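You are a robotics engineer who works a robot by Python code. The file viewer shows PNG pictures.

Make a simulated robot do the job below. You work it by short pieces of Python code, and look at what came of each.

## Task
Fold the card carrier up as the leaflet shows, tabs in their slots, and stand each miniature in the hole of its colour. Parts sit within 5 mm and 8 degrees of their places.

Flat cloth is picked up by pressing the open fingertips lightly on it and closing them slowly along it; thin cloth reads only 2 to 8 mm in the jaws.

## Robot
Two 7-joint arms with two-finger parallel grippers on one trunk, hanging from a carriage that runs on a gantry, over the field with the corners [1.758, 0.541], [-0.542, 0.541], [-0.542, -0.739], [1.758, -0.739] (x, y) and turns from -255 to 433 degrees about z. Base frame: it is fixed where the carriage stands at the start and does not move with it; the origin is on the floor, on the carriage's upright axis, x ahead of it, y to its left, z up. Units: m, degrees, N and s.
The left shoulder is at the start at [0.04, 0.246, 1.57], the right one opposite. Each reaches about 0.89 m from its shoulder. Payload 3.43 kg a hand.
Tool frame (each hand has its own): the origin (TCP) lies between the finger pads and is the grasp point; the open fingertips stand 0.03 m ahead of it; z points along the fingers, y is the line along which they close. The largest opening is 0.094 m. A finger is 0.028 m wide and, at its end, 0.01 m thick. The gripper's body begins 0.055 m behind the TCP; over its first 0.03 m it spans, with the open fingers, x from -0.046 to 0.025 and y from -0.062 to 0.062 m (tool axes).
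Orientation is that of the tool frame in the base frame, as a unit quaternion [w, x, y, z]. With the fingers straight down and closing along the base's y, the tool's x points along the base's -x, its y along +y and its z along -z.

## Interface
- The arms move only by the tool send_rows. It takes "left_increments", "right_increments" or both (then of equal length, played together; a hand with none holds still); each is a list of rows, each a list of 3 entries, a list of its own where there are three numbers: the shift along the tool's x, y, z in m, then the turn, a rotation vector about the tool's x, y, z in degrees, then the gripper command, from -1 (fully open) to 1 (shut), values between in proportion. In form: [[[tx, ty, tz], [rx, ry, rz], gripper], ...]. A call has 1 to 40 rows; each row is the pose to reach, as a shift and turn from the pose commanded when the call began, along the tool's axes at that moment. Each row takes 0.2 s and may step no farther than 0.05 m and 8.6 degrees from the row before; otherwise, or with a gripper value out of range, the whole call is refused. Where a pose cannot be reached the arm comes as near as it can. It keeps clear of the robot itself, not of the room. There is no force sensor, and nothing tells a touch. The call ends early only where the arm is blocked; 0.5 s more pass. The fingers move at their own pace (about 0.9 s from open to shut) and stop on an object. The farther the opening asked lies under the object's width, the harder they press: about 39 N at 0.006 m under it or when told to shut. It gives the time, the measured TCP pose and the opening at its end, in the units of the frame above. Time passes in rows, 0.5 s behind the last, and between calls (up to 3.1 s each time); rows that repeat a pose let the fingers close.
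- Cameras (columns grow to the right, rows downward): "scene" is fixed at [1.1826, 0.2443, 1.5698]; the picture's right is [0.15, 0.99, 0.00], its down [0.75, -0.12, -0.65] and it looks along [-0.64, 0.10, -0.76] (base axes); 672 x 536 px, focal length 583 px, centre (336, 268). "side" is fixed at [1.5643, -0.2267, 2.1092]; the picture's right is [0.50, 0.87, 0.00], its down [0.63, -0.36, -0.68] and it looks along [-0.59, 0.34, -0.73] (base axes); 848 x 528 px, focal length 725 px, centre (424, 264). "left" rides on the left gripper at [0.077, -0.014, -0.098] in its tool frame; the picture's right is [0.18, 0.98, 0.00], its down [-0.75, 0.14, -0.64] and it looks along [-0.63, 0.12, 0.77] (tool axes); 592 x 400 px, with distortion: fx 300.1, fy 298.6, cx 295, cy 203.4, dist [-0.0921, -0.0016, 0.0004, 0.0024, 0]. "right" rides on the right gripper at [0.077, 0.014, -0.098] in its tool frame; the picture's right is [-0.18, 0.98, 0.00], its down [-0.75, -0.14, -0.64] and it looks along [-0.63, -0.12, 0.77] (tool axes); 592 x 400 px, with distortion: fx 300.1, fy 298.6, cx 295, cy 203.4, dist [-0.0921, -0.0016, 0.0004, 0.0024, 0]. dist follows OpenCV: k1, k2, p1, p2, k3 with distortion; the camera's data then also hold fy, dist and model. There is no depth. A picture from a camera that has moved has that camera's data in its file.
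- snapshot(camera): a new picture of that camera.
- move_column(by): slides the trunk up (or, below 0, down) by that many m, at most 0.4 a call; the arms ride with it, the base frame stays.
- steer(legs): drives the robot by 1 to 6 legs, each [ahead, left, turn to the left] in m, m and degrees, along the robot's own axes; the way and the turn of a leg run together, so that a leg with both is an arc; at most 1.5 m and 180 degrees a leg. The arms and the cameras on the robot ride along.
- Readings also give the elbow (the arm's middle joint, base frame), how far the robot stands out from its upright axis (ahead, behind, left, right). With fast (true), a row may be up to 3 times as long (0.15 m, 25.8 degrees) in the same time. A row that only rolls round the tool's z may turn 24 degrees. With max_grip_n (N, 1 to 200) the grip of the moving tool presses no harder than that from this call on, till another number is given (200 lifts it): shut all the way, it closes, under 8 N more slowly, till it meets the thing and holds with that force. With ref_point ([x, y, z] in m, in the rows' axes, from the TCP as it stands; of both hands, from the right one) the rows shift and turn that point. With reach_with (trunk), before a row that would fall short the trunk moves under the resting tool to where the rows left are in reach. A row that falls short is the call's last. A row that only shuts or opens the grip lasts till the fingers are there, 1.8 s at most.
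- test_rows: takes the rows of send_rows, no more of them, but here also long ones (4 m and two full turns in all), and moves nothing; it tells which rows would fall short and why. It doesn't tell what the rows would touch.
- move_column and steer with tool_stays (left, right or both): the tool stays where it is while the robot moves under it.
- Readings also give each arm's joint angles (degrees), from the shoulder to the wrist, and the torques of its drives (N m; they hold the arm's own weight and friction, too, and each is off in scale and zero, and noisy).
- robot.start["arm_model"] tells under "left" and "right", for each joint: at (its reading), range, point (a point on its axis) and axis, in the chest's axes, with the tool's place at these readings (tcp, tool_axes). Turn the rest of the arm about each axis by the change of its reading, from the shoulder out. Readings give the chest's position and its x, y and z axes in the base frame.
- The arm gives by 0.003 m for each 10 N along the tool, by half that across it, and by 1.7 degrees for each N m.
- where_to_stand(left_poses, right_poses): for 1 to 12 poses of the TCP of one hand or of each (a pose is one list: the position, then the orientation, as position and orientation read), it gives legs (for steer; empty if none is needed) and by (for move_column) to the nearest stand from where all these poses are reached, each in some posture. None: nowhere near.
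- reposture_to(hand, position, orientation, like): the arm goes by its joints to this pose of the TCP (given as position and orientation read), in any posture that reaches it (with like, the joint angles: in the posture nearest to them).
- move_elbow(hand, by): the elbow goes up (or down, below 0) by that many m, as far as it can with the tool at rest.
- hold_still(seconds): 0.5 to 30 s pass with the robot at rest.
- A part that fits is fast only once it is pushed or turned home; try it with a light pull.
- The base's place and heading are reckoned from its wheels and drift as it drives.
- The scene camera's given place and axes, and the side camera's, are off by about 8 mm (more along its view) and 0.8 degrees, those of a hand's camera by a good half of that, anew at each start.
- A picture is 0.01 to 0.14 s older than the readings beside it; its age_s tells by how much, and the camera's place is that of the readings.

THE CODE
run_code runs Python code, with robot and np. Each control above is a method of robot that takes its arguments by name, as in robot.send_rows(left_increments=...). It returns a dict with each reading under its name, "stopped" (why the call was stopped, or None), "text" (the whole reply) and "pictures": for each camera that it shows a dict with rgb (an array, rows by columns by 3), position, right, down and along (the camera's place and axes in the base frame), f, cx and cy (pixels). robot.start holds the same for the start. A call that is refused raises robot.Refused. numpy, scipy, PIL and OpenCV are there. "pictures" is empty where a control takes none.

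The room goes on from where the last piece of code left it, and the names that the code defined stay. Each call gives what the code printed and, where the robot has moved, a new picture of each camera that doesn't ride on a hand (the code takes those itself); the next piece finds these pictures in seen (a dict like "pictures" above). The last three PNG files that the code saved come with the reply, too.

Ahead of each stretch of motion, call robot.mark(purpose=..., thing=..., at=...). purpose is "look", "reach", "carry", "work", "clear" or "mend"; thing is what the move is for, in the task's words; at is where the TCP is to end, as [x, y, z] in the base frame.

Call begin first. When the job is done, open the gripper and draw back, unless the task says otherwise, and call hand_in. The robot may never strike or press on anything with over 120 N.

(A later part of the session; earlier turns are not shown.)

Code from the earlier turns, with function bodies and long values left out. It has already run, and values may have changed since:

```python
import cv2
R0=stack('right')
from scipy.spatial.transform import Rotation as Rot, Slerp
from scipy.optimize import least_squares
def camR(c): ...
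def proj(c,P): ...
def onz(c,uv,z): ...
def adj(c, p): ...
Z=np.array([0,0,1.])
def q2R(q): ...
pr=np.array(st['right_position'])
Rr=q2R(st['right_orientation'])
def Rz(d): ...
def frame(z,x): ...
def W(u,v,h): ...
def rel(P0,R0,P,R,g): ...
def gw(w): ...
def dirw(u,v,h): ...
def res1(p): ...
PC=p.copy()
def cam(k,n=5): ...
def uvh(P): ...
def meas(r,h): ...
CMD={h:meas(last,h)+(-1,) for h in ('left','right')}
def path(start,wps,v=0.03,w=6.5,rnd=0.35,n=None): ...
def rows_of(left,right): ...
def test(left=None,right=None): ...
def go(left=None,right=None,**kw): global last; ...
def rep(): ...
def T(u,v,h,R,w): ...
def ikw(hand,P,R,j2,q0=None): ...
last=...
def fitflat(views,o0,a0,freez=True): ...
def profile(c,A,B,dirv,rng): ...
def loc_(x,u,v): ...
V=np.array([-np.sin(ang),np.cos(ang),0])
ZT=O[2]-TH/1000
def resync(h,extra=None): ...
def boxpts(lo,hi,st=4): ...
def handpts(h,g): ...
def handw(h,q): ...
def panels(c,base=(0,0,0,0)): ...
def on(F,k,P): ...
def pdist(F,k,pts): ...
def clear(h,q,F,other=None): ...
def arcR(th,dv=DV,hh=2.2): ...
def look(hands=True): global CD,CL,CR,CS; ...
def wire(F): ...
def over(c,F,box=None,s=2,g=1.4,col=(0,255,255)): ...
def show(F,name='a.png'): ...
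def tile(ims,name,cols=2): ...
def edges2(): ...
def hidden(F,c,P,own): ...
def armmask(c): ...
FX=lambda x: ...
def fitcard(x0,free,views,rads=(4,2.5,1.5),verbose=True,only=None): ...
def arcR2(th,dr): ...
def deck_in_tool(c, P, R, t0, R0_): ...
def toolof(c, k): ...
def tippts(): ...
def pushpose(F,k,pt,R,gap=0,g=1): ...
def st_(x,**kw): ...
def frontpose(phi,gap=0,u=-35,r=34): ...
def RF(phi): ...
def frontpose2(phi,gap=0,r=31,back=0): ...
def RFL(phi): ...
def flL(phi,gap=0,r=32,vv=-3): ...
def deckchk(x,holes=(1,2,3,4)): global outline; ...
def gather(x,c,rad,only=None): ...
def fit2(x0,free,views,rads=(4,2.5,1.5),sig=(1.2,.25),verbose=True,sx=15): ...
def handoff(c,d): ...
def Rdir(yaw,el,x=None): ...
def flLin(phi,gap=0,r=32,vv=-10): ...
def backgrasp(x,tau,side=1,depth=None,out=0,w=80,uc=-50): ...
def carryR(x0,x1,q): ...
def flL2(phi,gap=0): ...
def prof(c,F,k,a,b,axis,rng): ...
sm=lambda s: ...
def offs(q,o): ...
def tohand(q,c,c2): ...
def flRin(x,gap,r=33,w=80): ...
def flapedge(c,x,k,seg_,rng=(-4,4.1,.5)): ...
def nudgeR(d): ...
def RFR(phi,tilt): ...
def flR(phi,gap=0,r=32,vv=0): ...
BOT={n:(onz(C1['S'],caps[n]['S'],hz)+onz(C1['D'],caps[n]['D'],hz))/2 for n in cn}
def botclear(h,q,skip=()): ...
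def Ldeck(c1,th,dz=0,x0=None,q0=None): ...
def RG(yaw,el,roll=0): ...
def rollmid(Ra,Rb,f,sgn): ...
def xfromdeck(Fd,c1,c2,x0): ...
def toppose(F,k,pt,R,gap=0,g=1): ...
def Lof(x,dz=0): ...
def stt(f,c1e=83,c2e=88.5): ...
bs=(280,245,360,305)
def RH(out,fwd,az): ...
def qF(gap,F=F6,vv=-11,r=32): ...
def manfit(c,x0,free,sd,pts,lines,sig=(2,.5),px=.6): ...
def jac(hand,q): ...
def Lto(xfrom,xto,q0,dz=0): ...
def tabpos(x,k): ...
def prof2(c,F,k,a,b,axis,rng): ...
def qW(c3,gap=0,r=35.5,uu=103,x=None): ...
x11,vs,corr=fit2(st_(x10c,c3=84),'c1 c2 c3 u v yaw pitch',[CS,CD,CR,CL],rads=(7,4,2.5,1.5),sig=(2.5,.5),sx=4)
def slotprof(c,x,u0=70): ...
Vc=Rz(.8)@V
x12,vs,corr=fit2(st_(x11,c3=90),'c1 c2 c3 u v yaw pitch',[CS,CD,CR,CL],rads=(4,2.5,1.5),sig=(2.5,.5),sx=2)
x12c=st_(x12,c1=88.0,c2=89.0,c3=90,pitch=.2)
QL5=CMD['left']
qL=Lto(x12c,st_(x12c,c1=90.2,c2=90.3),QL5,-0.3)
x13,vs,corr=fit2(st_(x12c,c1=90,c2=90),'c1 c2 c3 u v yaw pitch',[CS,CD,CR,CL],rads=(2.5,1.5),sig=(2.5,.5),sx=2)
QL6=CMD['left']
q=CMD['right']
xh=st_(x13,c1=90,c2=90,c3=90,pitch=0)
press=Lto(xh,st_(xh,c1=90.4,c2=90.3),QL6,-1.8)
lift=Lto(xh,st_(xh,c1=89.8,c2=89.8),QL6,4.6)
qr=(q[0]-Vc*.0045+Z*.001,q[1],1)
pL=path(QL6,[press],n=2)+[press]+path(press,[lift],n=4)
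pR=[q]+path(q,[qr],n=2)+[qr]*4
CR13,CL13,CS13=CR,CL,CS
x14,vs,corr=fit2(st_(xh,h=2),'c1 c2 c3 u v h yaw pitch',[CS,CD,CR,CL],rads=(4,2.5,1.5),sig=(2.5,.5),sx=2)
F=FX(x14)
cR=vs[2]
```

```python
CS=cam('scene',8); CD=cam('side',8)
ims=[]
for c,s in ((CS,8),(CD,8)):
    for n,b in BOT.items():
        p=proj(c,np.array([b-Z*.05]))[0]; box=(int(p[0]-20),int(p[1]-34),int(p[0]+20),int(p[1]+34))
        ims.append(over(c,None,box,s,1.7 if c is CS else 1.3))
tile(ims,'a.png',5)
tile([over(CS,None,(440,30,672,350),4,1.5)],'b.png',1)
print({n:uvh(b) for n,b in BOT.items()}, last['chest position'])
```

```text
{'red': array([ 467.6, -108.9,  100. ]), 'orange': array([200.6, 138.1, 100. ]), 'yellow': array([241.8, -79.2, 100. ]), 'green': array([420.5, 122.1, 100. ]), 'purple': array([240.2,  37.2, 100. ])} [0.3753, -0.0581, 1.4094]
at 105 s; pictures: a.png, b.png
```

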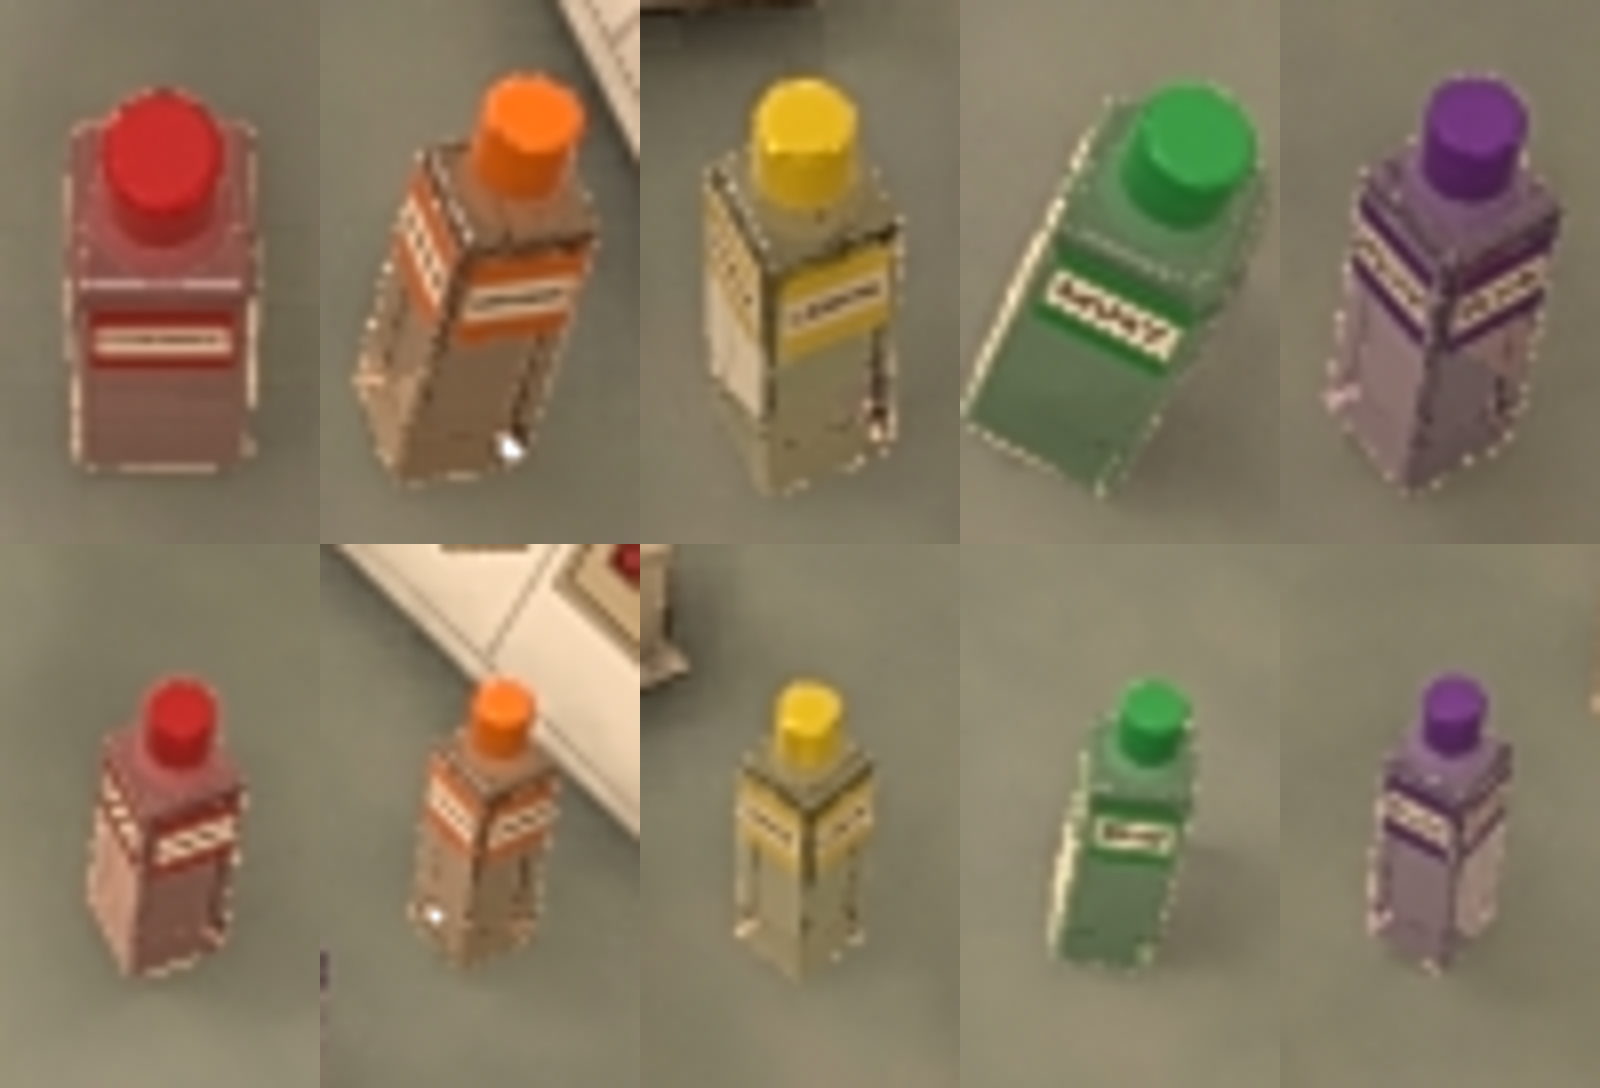

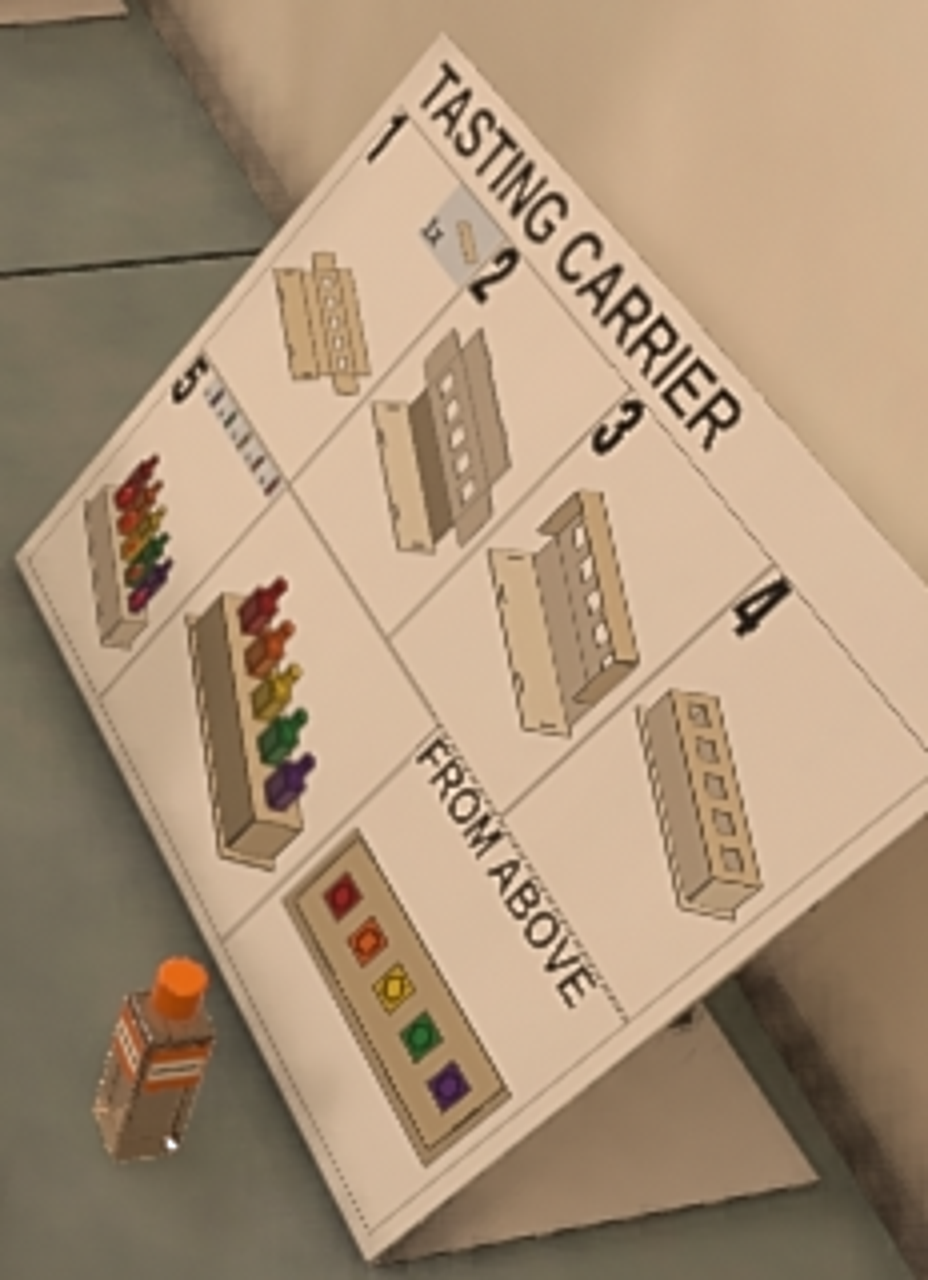

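```python
def boxo(c,n): p=proj(c,np.array([BOT[n]-Z*.05]))[0]; return np.array([int(p[0]-20),int(p[1]-34)])
# corners: N near(+u,-v side), R (+u,+v), L (-u,-v), B(-u,+v) in the bottle's own axes
cn={'N':(1,-1),'R':(1,1),'L':(-1,-1),'B':(-1,1)}
obs={'red':[('Nb',72,468),('Rb',252,468),('Ns',73,283),('Rs',247,283),('Ls',72,125),('Bs',255,125),('cap',163,150)],
'orange':[('Nb',82,487),('Rb',202,463),('Lb',32,382),('Ns',145,252),('Rs',277,232),('Ls',105,150),('cap',213,115)],
'yellow':[('Nb',132,497),('Rb',253,445),('Ns',130,275),('Rs',260,230),('Ls',70,172),('cap',165,117)],
'green':[('Nb',3,420),('Rb',145,495),('Ns',95,228),('Rs',248,292),('Ls',152,98),('cap',237,138)],
'purple':[('Nb',132,493),('Lb',48,405),('Rb',242,425),('Ns',167,268),('Ls',82,185),('Rs',280,208),('cap',195,117)]}
capD={'red':(182,708-544),'orange':(505-320,705-544),'yellow':(808-640,705-544),'green':(1155-960,705-544),'purple':(1455-1280,700-544)}
names=list(obs)
def bpt(u,v,yaw,a,b,h): c,s=np.cos(np.radians(yaw)),np.sin(np.radians(yaw)); return W(u+c*a-s*b,v+s*a+c*b,h)
def r(y):
    a,hs,hc=y[:3]; o=[]
    for i,n in enumerate(names):
        u,v,yaw=y[3+3*i:6+3*i]
        for k,px,py in obs[n]:
            P=W(u,v,hc) if k=='cap' else bpt(u,v,yaw,cn[k[0]][0]*a/2,cn[k[0]][1]*a/2,0 if k[1]=='b' else hs)
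            o+=list(proj(CS,np.array([P]))[0]-(boxo(CS,n)+np.array([px,py])/8))
        o+=list(proj(CD,np.array([W(u,v,hc)]))[0]-(boxo(CD,n)+np.array(capD[n])/8))
    return np.array(o)
g=least_squares(r,np.r_[28,75,99,np.concatenate([np.r_[uvh(BOT[n])[:2],0] for n in names])])
print(g.x[:3],np.sqrt(np.mean(g.fun**2))); BP={n:g.x[3+3*i:6+3*i] for i,n in enumerate(names)}; print(BP)
for n in names:
    for j2 in (20,45):
        u,v,yaw=BP[n]; P,R,_=T(u,v,55,frame(-Z,-V),40); print(n,ikw('right',P,R,j2)[:2],end=' | ')
    print()
print(robot.start['arm_model']['right']['point'][:2], last['trunk travel left (down, up)'])
```

```text
[25.69 75.23 98.27] 0.5255550854043602
{'red': array([ 466.73, -109.02,   -5.74]), 'orange': array([199.22, 138.5 ,   6.15]), 'yellow': array([241.22, -78.72,  20.24]), 'green': array([418.85, 122.49, -35.36]), 'purple': array([238.46,  37.71,  30.11])}
red (array([  13.,   13.,   27.,   73.,   84.,  -95., -110.]), 0.4) | red (array([  0.,  45.,  10.,  74., -83., -46.,  70.]), 0.0) | 
orange (array([ 53.,  14., -25.,  21., -56., -56.,  60.]), 0.2) | orange (array([ 53.,  14., -26.,  22., -57., -55.,  62.]), 1.0) | 
yellow (array([   4.,   13.,  -14.,   90.,   84., -103.,  -67.]), 0.4) | yellow (array([   4.,   13.,  -15.,   90.,   84., -104.,  -66.]), 1.7) | 
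green (array([ 44.,  20.,  17.,  26.,  -7., -74., -16.]), 0.0) | green (array([ 54.,  25.,   2.,   7., -28., -62.,   6.]), 0.6) | 
purple (array([ 28.,  20.,  -5.,  59., -83., -70.,  80.]), 0.0) | purple (array([ 61.,  40., -89.,  67., -65., -13., 117.]), 0.1) | 
[[0.04, -0.1732, 0.0], [0.04, -0.2462, 0.0]] [-0.563, 0.218]
at 105 s; pictures: none, as the robot has not moved
```

```python
HOLE={'red':-100,'orange':-50,'yellow':0,'green':50,'purple':100}
xF=st_(x14,c1=90,c2=90,c3=90,h=0,pitch=0,fl=90,fr=90)
def holeuv(n,x=None): return uvh(on(FX(xF if x is None else x),'deck',[(HOLE[n],0,0)])[0])
def RV(az): return frame(-Z,dirw(np.sin(np.radians(az)),-np.cos(np.radians(az)),0))
def rawtest(h,poses): return robot.test_rows(**{h+'_increments':[rel(CMD[h][0],CMD[h][1],*q) for q in poses]})['text']
for az0 in (0,90):
    for grp in (['yellow','orange'],['red'],['green','purple']):
        ps=[T(130,-170,120,RV(az0),50)]
        for n in grp:
            u,v,yaw=BP[n]; hu,hv,_=holeuv(n)
            ps+=[T(u,v,115,RV(az0+yaw),50),T(u,v,56,RV(az0+yaw),50),T(u,v,130,RV(az0+yaw),0),T(hu,hv,130,RV(az0),0),T(hu,hv,58,RV(az0),0),T(hu,hv,115,RV(az0),50)]
        print(az0,grp,rawtest('right',ps)[:400])
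print(holeuv('yellow'))
```

```text
0 ['yellow', 'orange'] right hand would fall short: row 6, 11, 12, 13 (row 6: the arm would meet the other arm; short by 0.027 m and 0.0 degrees; the last pose is in reach with the trunk moved by -0.1 m; with reach_with the robot looks for a place from which the rows are in reach)
0 ['red'] right hand would fall short: row 5, 6, 7 (row 5: the arm would meet the other arm; short by 0.081 m and 0.0 degrees; the last pose is in reach with the trunk moved by -0.1 m; with reach_with the robot looks for a place from which the rows are in reach)
0 ['green', 'purple'] right hand would fall short: row 3 (row 3: joint 3 at its end (1 is at the shoulder); short by 0.007 m and 0.0 degrees; another posture of the arm reaches the last pose; with reach_with the robot looks for a place from which the rows are in reach)
90 ['yellow', 'orange'] right hand would fall short: row 11 (row 11: the arm would meet the other arm; short by 0.003 m and 0.0 degrees; another posture of the arm reaches the last pose; with reach_with the robot looks for a place from which the rows are in reach)
90 ['red'] right hand would fall short: row 5 (row 5: the arm would meet the other arm; short by 0.054 m and 0.0 degrees; another posture of the arm reaches the last pose; with reach_with the robot looks for a place from which the rows are in reach)
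90 ['green', 'purple'] every row is in reach
[   1.4 -106.2   46.5]
at 105 s; pictures: scene, side
```

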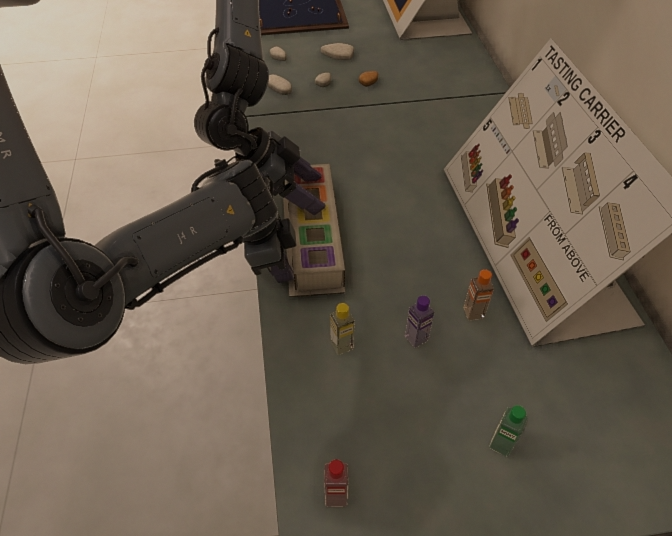

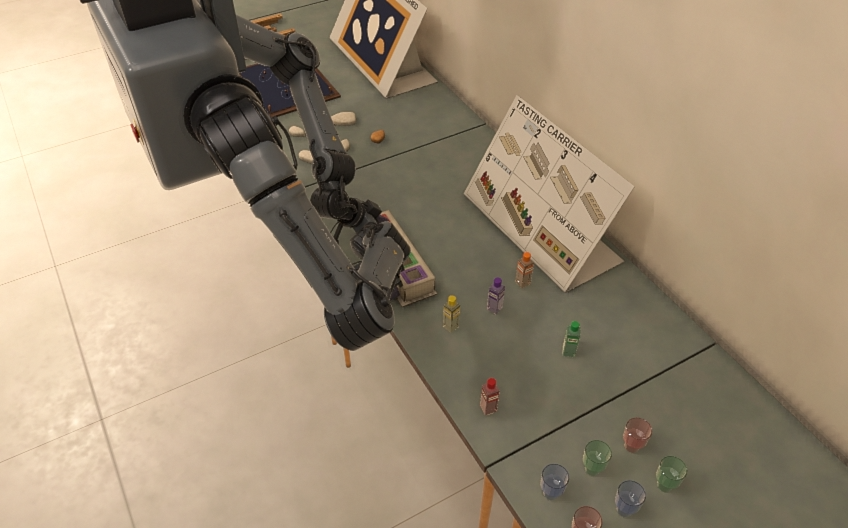

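```python
qs=CMD['left']; RL=QL6[1]
down=(QL6[0]+Z*.0012,RL,qs[2])
opn=(down[0],RL,gw(78))
up=(down[0]+dirw(0,-6,24)/1000,RL,gw(78))
RP=frame(dirw(0.15,.55,-.83),dirw(.1,-.83,-.55))
park=T(-290,-150,170,RP,78)
pLa=path(qs,[down],n=2)+[opn]*2
pLb=path(opn,[up,T(-120,-125,120,rollmid(RL,RP,.3,0)[0],78),park],v=.035)
q=CMD['right']
back=(q[0]+dirw(0,-8,2)/1000,q[1],1)
pRa=path(q,[back],n=2)+[back]*2
u,v,yaw=BP['yellow']; RY=RV(90+yaw)
pre=T(u,v,112,RY,52)
pRb=path(back,[(back[0]+dirw(10,-10,40)/1000,rollmid(q[1],RY,.12,0)[0],1),T(175,-150,118,rollmid(q[1],RY,.55,0)[0],30),pre],v=.035,w=8)
n=max(len(pLb),len(pRb)); print(len(pLb),len(pRb))
pLb=path(opn,[up,T(-120,-125,120,rollmid(RL,RP,.3,0)[0],78),park],v=.035,n=n)
print(test(pLa+pLb,pRa+pRb))
Ff=FX(xF)
for i in range(n): print(i,uvh(pLb[i][0]+pLb[i][1][:,2]*.03).round(0),clear('left',pLb[i],Ff),'|',uvh(pRb[i][0]+pRb[i][1][:,2]*.03).round(0),clear('right',pRb[i],Ff,('left',pLb[i])),botclear('right',pRb[i]))
```

```text
10 16
every row is in reach
0 [-51. -95.  53.] {'back': (23.4, 103.4), 'deck': (-1.2, 55.7), 'table': 43.7} | [ 105. -170.   19.] {'base': (18.4, 97.8), 'deck': (14.8, 58.6), 'front': (9.5, 59.2), 'fr': (19.9, 61.4), 'table': 15.1, 'hand': 51.3} {}
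1 [ -57. -100.   68.] {'deck': (10.9, 71.8), 'fl': (24.8, 75.5), 'table': 58.7} | [ 111. -175.   39.] {'deck': (14.7, 77.6), 'front': (13.0, 78.3), 'fr': (21.2, 80.0), 'table': 35.1, 'hand': 61.1} {}
2 [ -69. -106.   81.] {'deck': (23.6, 85.7), 'table': 71.4} | [ 118. -176.   55.] {'deck': (17.4, 93.1), 'front': (17.2, 93.9), 'fr': (21.3, 95.2), 'table': 52.3, 'hand': 80.4} {}
3 [ -83. -112.   94.] {'table': 83.2} | [ 128. -172.   67.] {'deck': (24.3, 103.9), 'table': 64.3, 'hand': 103.5} {}
4 [ -99. -117.  105.] {'table': 93.7} | [ 138. -167.   78.] {'table': 75.0, 'hand': 130.4} {}
5 [-116. -122.  114.] {'table': 102.7} | [ 148. -163.   89.] {'table': 85.6, 'hand': 159.0} {}
6 [-133. -126.  122.] {'table': 110.4} | [ 158. -158.  100.] {'table': 96.3, 'hand': 189.3} {}
7 [-152. -130.  129.] {'table': 116.7} | [ 168. -153.  110.] {'table': 106.5, 'hand': 221.4} {}
8 [-171. -132.  135.] {'table': 121.8} | [ 178. -146.  116.] {'table': 112.6, 'hand': 253.9} {'yellow': 48}
9 [-190. -135.  140.] {'table': 126.9} | [ 188. -136.  117.] {'table': 114.1, 'hand': 282.5} {'yellow': 33}
10 [-209. -138.  146.] {'table': 132.0} | [ 198. -125.  116.] {'table': 113.5, 'hand': 311.6} {'yellow': 21}
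11 [-228. -141.  152.] {'table': 137.1} | [ 208. -114.  115.] {'table': 113.0, 'hand': 341.7} {'yellow': 16}
12 [-247. -144.  157.] {'table': 142.2} | [ 218. -103.  114.] {'table': 112.6, 'hand': 373.0} {'yellow': 14}
13 [-266. -146.  163.] {'table': 147.3} | [228. -92. 113.] {'table': 112.3, 'hand': 402.6} {'yellow': 13}
14 [-284. -149.  168.] {'table': 152.0} | [238. -82. 112.] {'table': 112.1, 'hand': 429.1} {'yellow': 13}
15 [-290. -150.  170.] {'table': 153.7} | [241. -79. 112.] {'table': 112.0, 'hand': 438.9} {'yellow': 13}
at 105 s; pictures: scene, side
```

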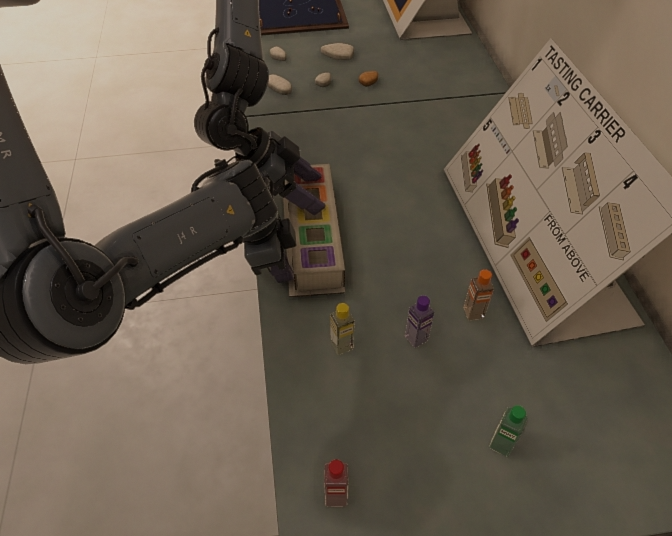

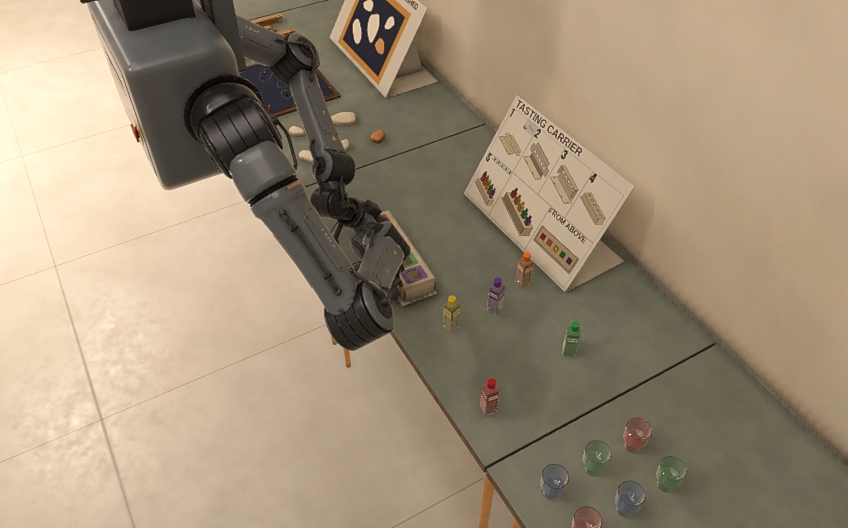

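```python
robot.mark(purpose='clear',thing='card carrier',at=[float(a) for a in opn[0]])
ok=go(pLa,pRa)
look()
x15,vs,corr=fit2(xF,'c1 c2 c3 u v yaw',[CS,CD,CR,CL],rads=(4,2.5,1.5),sig=(2.5,.5),sx=2)
print(tabpos(x15,'front'),tabpos(x15,'fr'))
F=FX(x15); cR=vs[2]
tile([over(cR,None,(230,120,592,260),2.2,2.2),over(vs[3],None,None,1.35,1.8),over(CS,None,bs,10,1.7),over(CS,F,bs,10,1.7)],'a.png')
```

```text
left tip [-50.3 -93.6  47.3] err [0.7 0.2 0.6] [-0.1 -0.1 -0.1] w 0.0778 q [55.6, 7.5, -117.9, 91.3, -29.0, -75.3, 144.4] tq [15.14, -2.25, 7.67, 3.18, 0.4, -0.26, 0.04]
right tip [ 102.5 -169.9   11.6] err [-0.3 -1.8  0.3] [ 0.  -0.   0.3] w 0.0002 q [14.0, 46.8, -63.4, 109.4, -38.1, -56.6, 108.5] tq [9.41, 5.04, 7.08, 6.42, 0.62, 0.1, 0.0]
{'c1': (90.0, 0.2), 'c2': (89.9, 0.4), 'c3': (89.6, 0.3), 'u': (2.9, 0.2), 'v': (20.8, 0.3), 'yaw': (0.1, 0.1)} cost/pt 0.13 cam [-0.1 -0.8 -0.3 -0.1 -0.   0.2 -0.7 -1.7 -1.9  0.1 -0.2 -0. ]
[[ -70.  -165.8   -1.6]
 [  70.  -165.8   -1.6]] [[ 130.  -112.9   -1.7]
 [ 130.  -137.9   -1.6]]
at 106 s; pictures: scene, side, a.png
```

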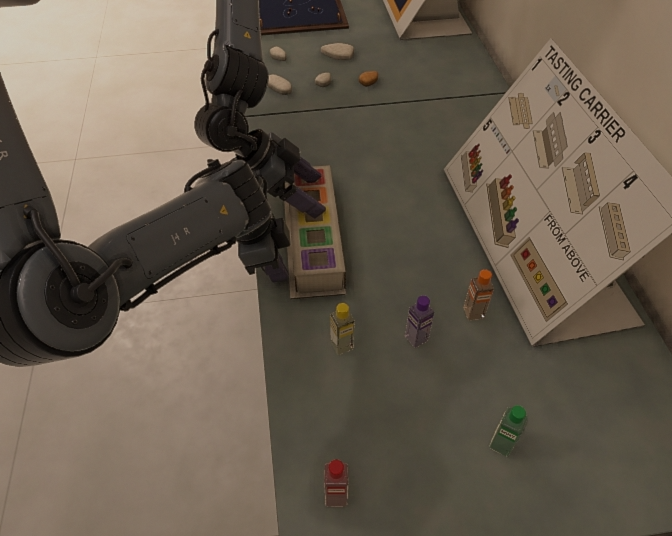

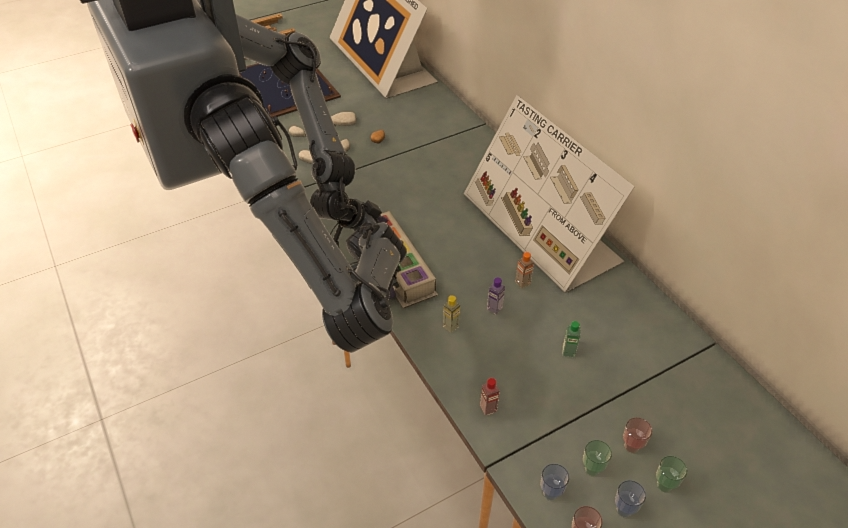

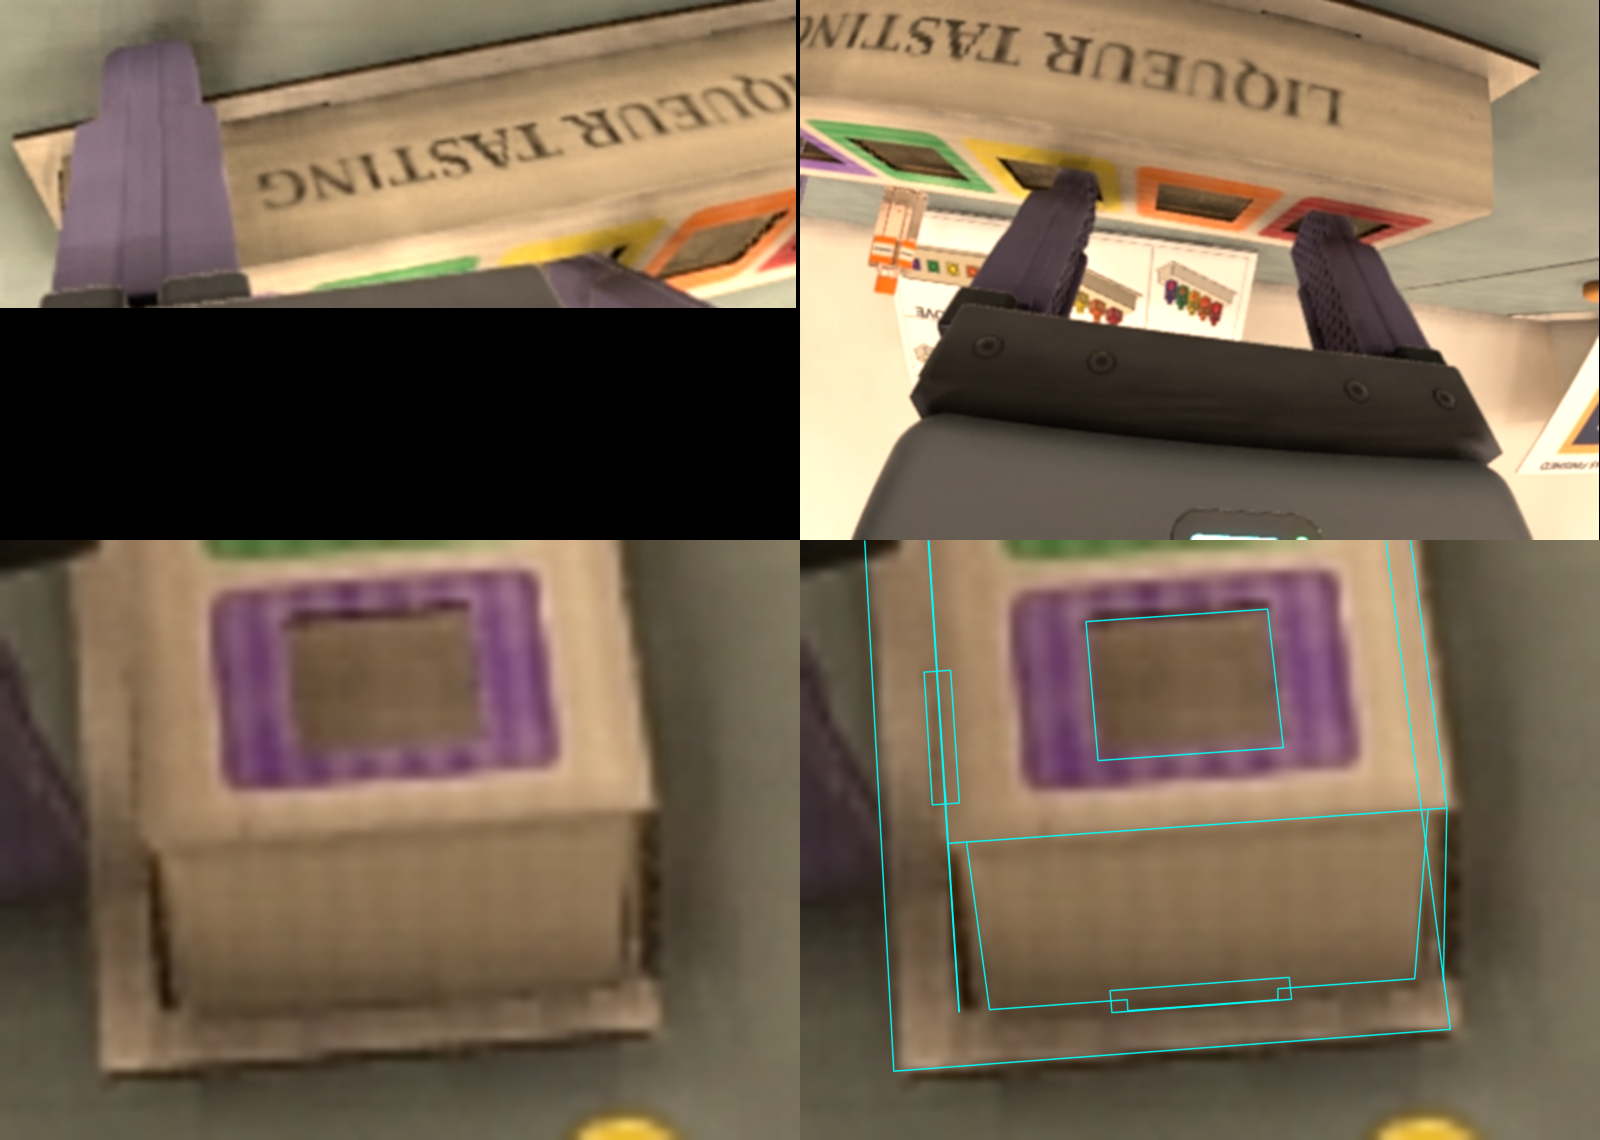

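```python
up=(down[0]+dirw(2,-4,26)/1000,RL,gw(78))
mid=(down[0]+dirw(2,-1,9)/1000,RL,gw(78))
n=len(pRb)
pLb=[mid]+path(mid,[up,T(-110,-125,120,rollmid(RL,RP,.3,0)[0],78),park],v=.035,n=n-1)
print([uvh(p[0]+p[1][:,2]*.03).round(0) for p in pLb[:4]])
robot.mark(purpose='reach',thing='yellow miniature',at=[float(a) for a in T(*BP['yellow'][:2],56,RY,52)[0]])
ok=go(pLb,pRb)
look()
x16,vs,corr=fit2(x15,'u v yaw',[CS,CD,CL],rads=(4,2.5,1.5),sig=(2.5,.5),sx=2)
tile([over(CR,None,None,1.35,1.5),over(vs[2],None,None,1.35,1.3),over(CR,None,(230,90,370,230),5,1.8),over(CS,FX(x16),(260,150,370,320),4,1.6)],'a.png')
```

```text
[array([-49., -95.,  56.]), array([-49., -96.,  63.]), array([ -59., -102.,   77.]), array([ -73., -108.,   90.])]
left tip [-289.  -149.7  169.7] err [ 0.9  0.4 -0.3] [-0.1 -0.2 -0. ] w 0.0779 q [78.6, 65.4, -133.6, 134.7, -2.2, -51.6, 111.9] tq [10.49, 2.49, 6.51, 4.26, 1.1, 0.05, 0.07]
right tip [238.7 -80.  112.1] err [-2.4 -1.3  0.1] [-0.   0.2 -0.3] w 0.0518 q [49.9, 58.1, -74.6, 102.2, -74.5, -23.5, 21.3] tq [14.85, 6.25, 9.98, 2.52, -0.04, 0.08, -0.09]
{'u': (3.5, 0.3), 'v': (22.6, 0.6), 'yaw': (-0.5, 0.4)} cost/pt 0.12 cam [-0.2  0.3  0.1 -0.  -0.  -0.1]
at 110 s; pictures: scene, side, a.png
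```

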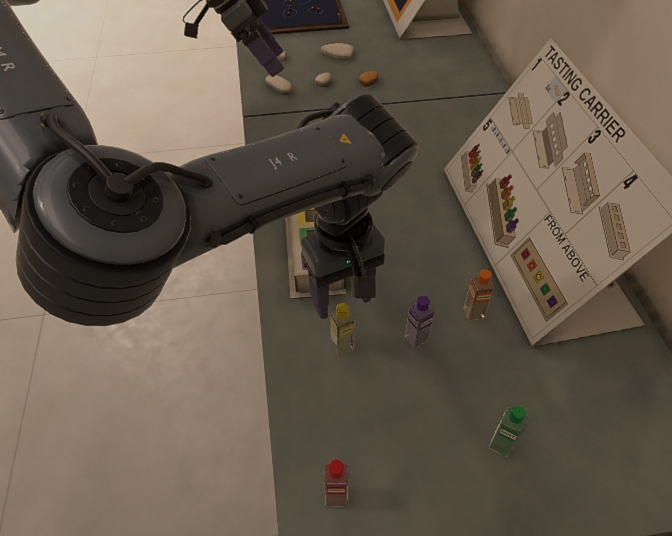

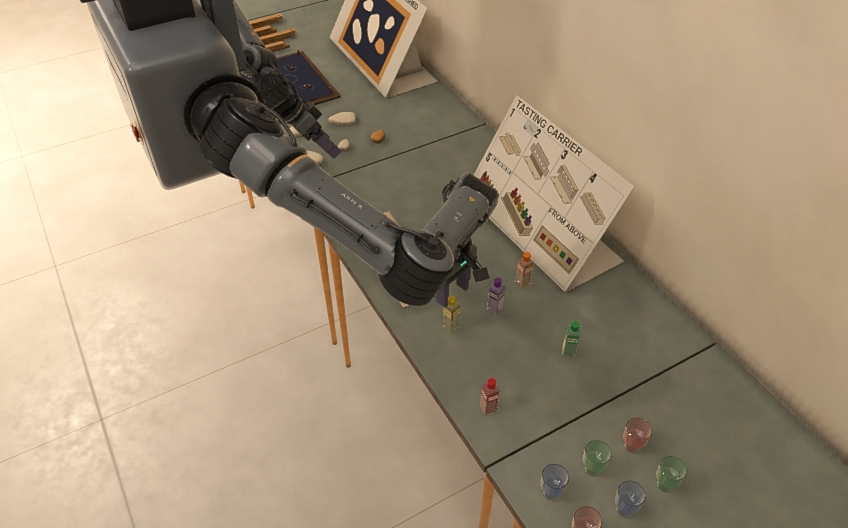

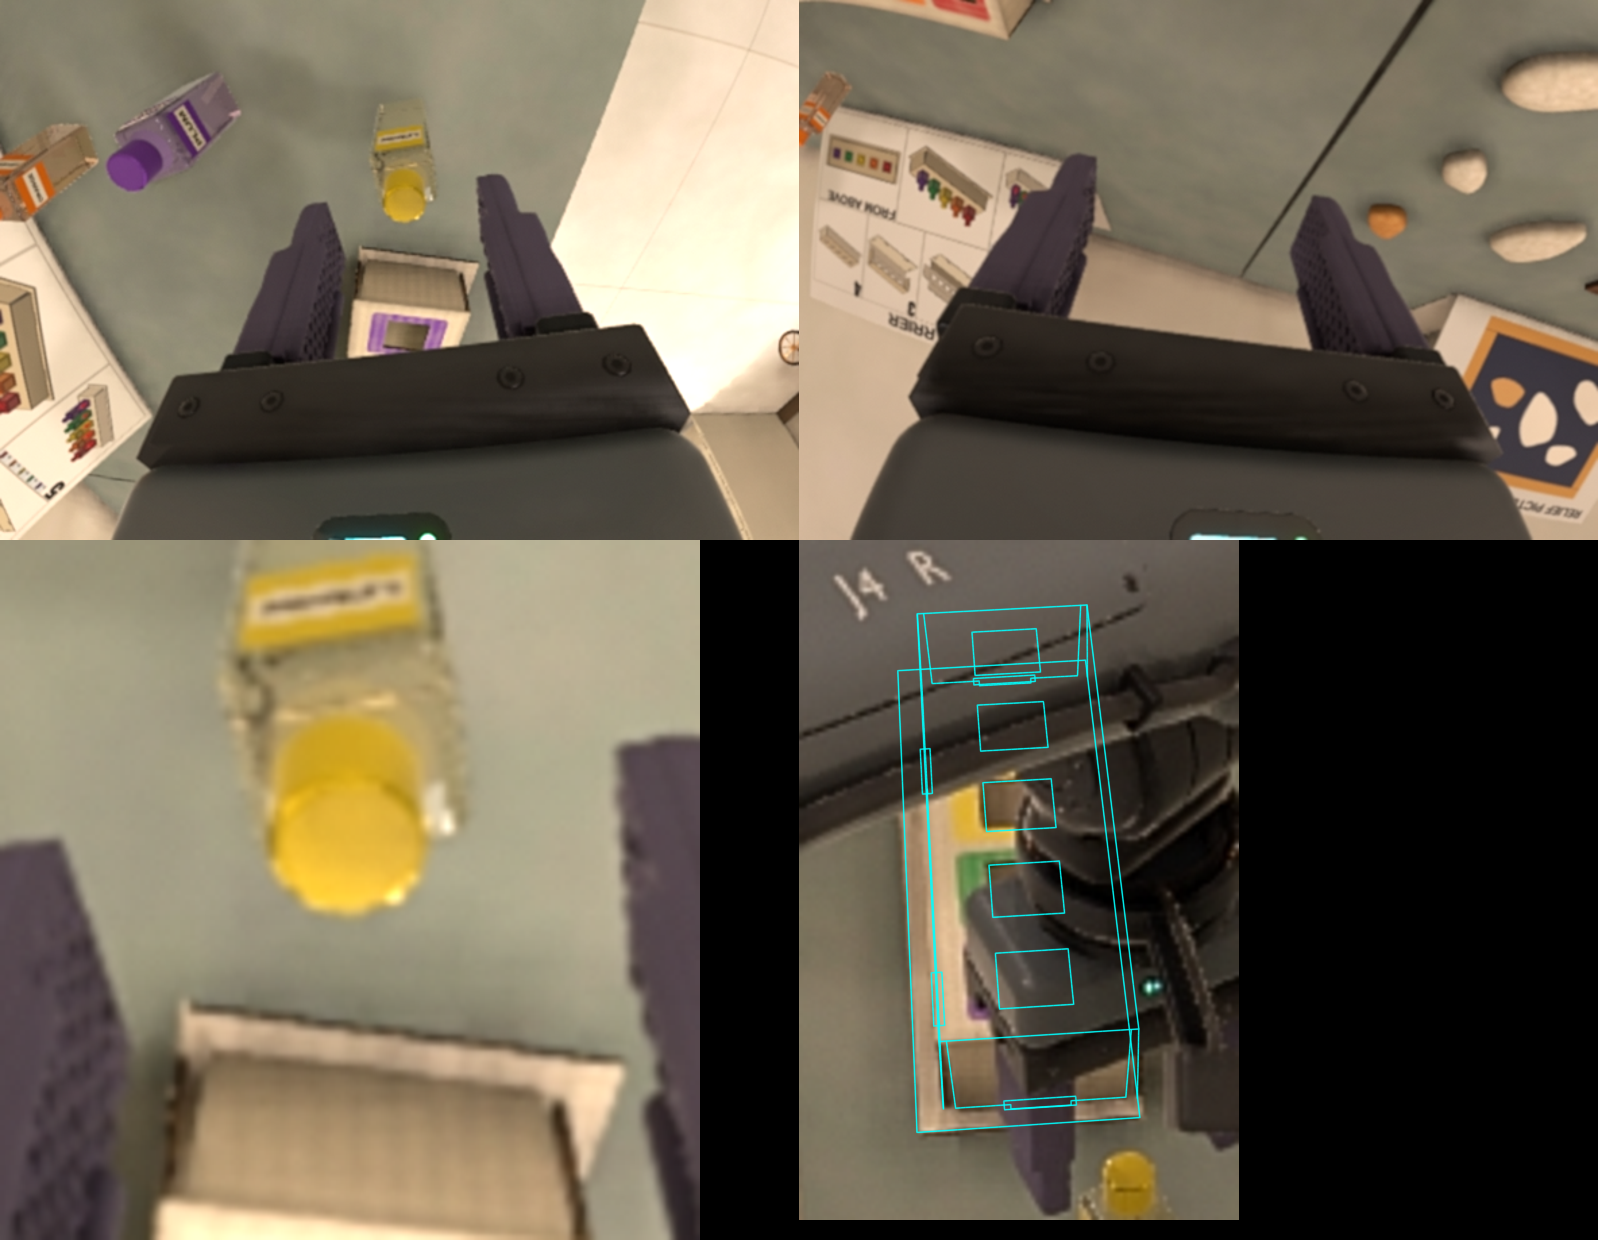

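```python
Pt,Rt=toolof(CR,'right')
def onh(c,px,h): return onz(c,px,ZT+h/1000)
for nm,px,h in [('cap',(299.6,151.4),98.3),('labL',(278.6,111.6),70),('labR',(314.6,106.4),70),('labL0',(279.8,96.6),52),('labR0',(313.0,92.2),52)]:
    P=onh(CR,px,h); print(nm,uvh(P),((P-Pt)@Rt*1000).round(1))
print(uvh(Pt),uvh(CMD['right'][0]))
def bwire(u,v,yaw,a=28,hs=75,hc=98.3,rc=8.8,h0=0):
    E=[]; cs=[(1,-1),(1,1),(-1,1),(-1,-1)]
    for i in range(4):
        p,q=cs[i],cs[(i+1)%4]
        E+=[(bpt(u,v,yaw,p[0]*a/2,p[1]*a/2,h0),bpt(u,v,yaw,p[0]*a/2,p[1]*a/2,h0+hs))]
        for h in (0,hs): E+=[(bpt(u,v,yaw,p[0]*a/2,p[1]*a/2,h0+h),bpt(u,v,yaw,q[0]*a/2,q[1]*a/2,h0+h))]
    t=np.linspace(0,2*np.pi,25)
    E+=[(W(u+rc*np.cos(t[i]),v+rc*np.sin(t[i]),h0+hc),W(u+rc*np.cos(t[i+1]),v+rc*np.sin(t[i+1]),h0+hc)) for i in range(24)]
    return E
def drawE(c,E,box,s,g=1.6,F=None,col=(255,0,255)):
    im=over(c,F,box,s,g)
    for A,B in E:
        q=(proj(c,np.array([A,B]))-box[:2])*s-.5; cv2.line(im,tuple(np.int32(q[0]*16)),tuple(np.int32(q[1]*16)),col,1,cv2.LINE_AA,4)
    return im
E=sum([bwire(*BP[n]) for n in ('yellow','purple','orange')],[])
tile([drawE(CR,E,(250,60,350,180),7,1.8),over(CR,None,(250,60,350,180),7,1.8),drawE(CR,E,(0,40,200,180),4,1.8),over(CR,FX(x15),(240,170,380,270),5.5,1.6)],'a.png')
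```

```text
cap [236.6 -78.5  98.3] [-1.8 -0.9 46.4]
labL [246.4 -63.7  70. ] [ 12.5 -11.5  74.6]
labR [253.3 -85.   70. ] [11.7 10.9 74.6]
labL0 [249.3 -63.1  52. ] [ 15.5 -11.   92.6]
labR0 [255.8 -84.2  52. ] [14.3 11.  92.6]
[238.8 -78.7 144.7] [241.2 -78.7 142. ]
at 110 s; pictures: a.png
```

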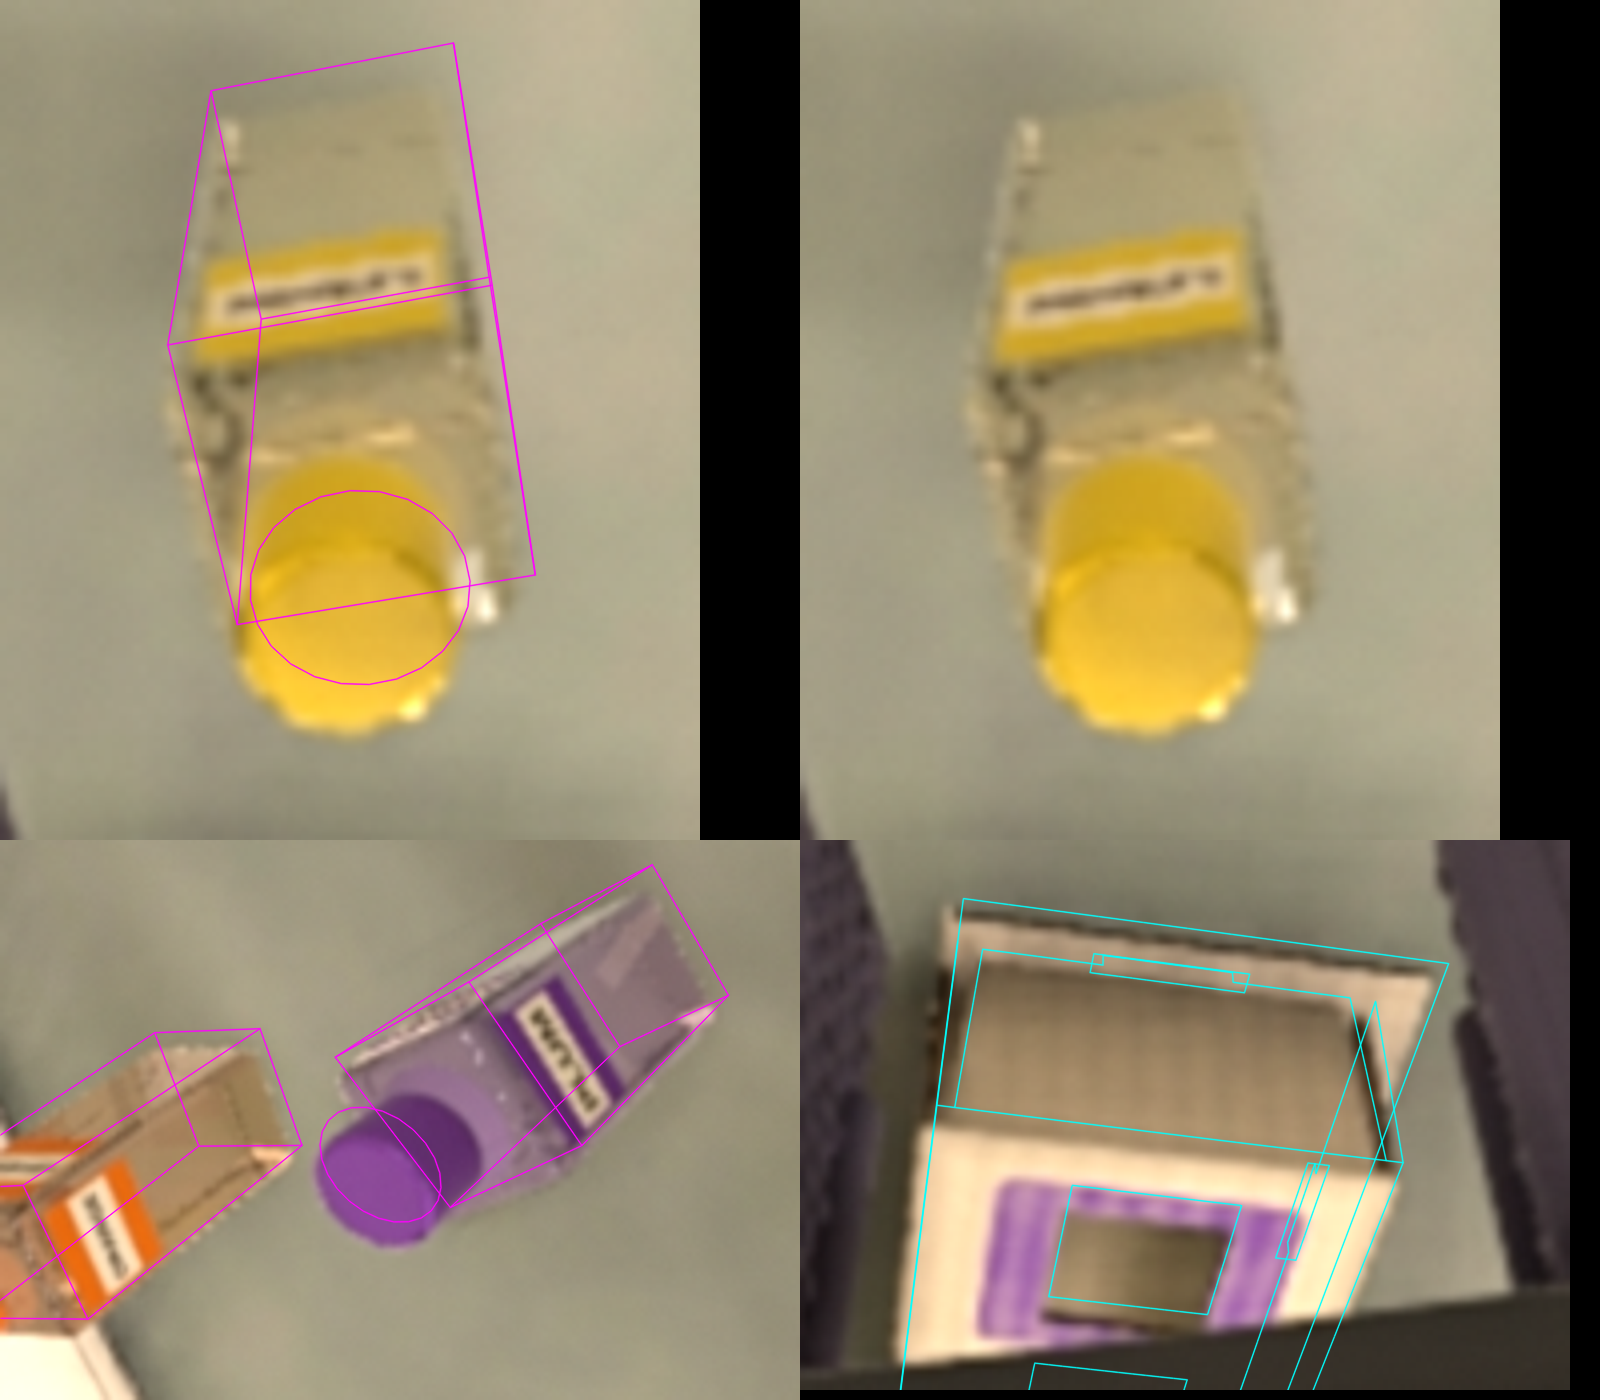

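```python
s=robot.snapshot(camera='right'); print([k for k in s]); 
print(s.get('right_position'),last['right_position'])
c=s['pictures']['right']; print(c['position'], CR['position'])
Pm,Rm=np.array(last['right_position']),q2R(last['right_orientation'])
print(((np.array(c['position'])-Pm)@Rm*1000).round(1), (np.c_[c['right'],c['down'],c['along']].T@Rm).round(3))
print(((np.array(R0['position'])-pr)@Rr*1000).round(1), (camR(R0).T@Rr).round(3)); print(PC[18:24])
```

```text
['stopped', 'text', 'taken', 'pictures']
None [0.6979, 0.3365, 0.9408]
[0.78 0.35 1.04] [0.78 0.35 1.05]
[  77.3   13.9 -100.3] [[-0.18  0.98 -0.  ]
 [-0.75 -0.14 -0.64]
 [-0.63 -0.12  0.77]]
[ 77.   15.4 -97.7] [[-0.18  0.98 -0.  ]
 [-0.75 -0.14 -0.64]
 [-0.63 -0.12  0.77]]
[-0.   -0.   -0.01  0.   -0.01 -0.  ]
at 110 s; pictures: none, as the robot has not moved
```

```python
np.set_printoptions(suppress=True,precision=3)
print(PC[18:21]*1000,np.degrees(PC[21:24]))
Rn=np.array([[-0.18,0.98,0],[-0.75,-0.14,-0.64],[-0.63,-0.12,0.77]]).T
Rc_=(Rot.from_matrix([Rr.T@camR(R0),Rm.T@np.c_[c['right'],c['down'],c['along']]])).mean().as_matrix(); print(np.degrees(Rot.from_matrix((Rr.T@camR(R0)).T@(Rm.T@np.c_[c['right'],c['down'],c['along']])).as_rotvec()))
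def camat(c,P,R):
    """right hand picture with the camera placed by the given tool pose"""
    d=dict(c); d['position']=P+R@np.array([.077,.014,-.098]); d['right'],d['down'],d['along']=(R@Rc_).T
    return adj(d,PC[18:24])
CT=camat(CR,np.zeros(3),np.eye(3)); print(CT['position']*1000)
def tz(px,z): return (onz(CT,px,z/1000)*1000).round(2)
print(tz((242.4,150.4),30),tz((353.4,131.0),30))
tile([over(CR,None,(215,130,275,190),12,3),over(CR,None,(340,110,400,170),12,3)],'a.png')
for nm,px,h in [('cap',(299.6,151.4),98.3),('labL',(278.6,111.6),70),('labR',(314.6,106.4),70),('labL0',(279.8,96.6),52),('labR0',(313.0,92.2),52)]: print(nm,tz(px,142.5-h))
```

```text
[-2.225 -0.668 -7.847] [ 0.163 -0.658 -0.152]
[ 0.061  0.094 -0.021]
[  82.865   12.823 -103.585]
[ 13.33 -29.06  30.  ] [13.81 27.06 30.  ]
cap [-0.71 -2.01 44.2 ]
labL [ 13.29 -12.49  72.5 ]
labR [12.5   9.67 72.5 ]
labL0 [ 16.21 -12.03  90.5 ]
labR0 [15.07  9.77 90.5 ]
at 110 s; pictures: a.png
```

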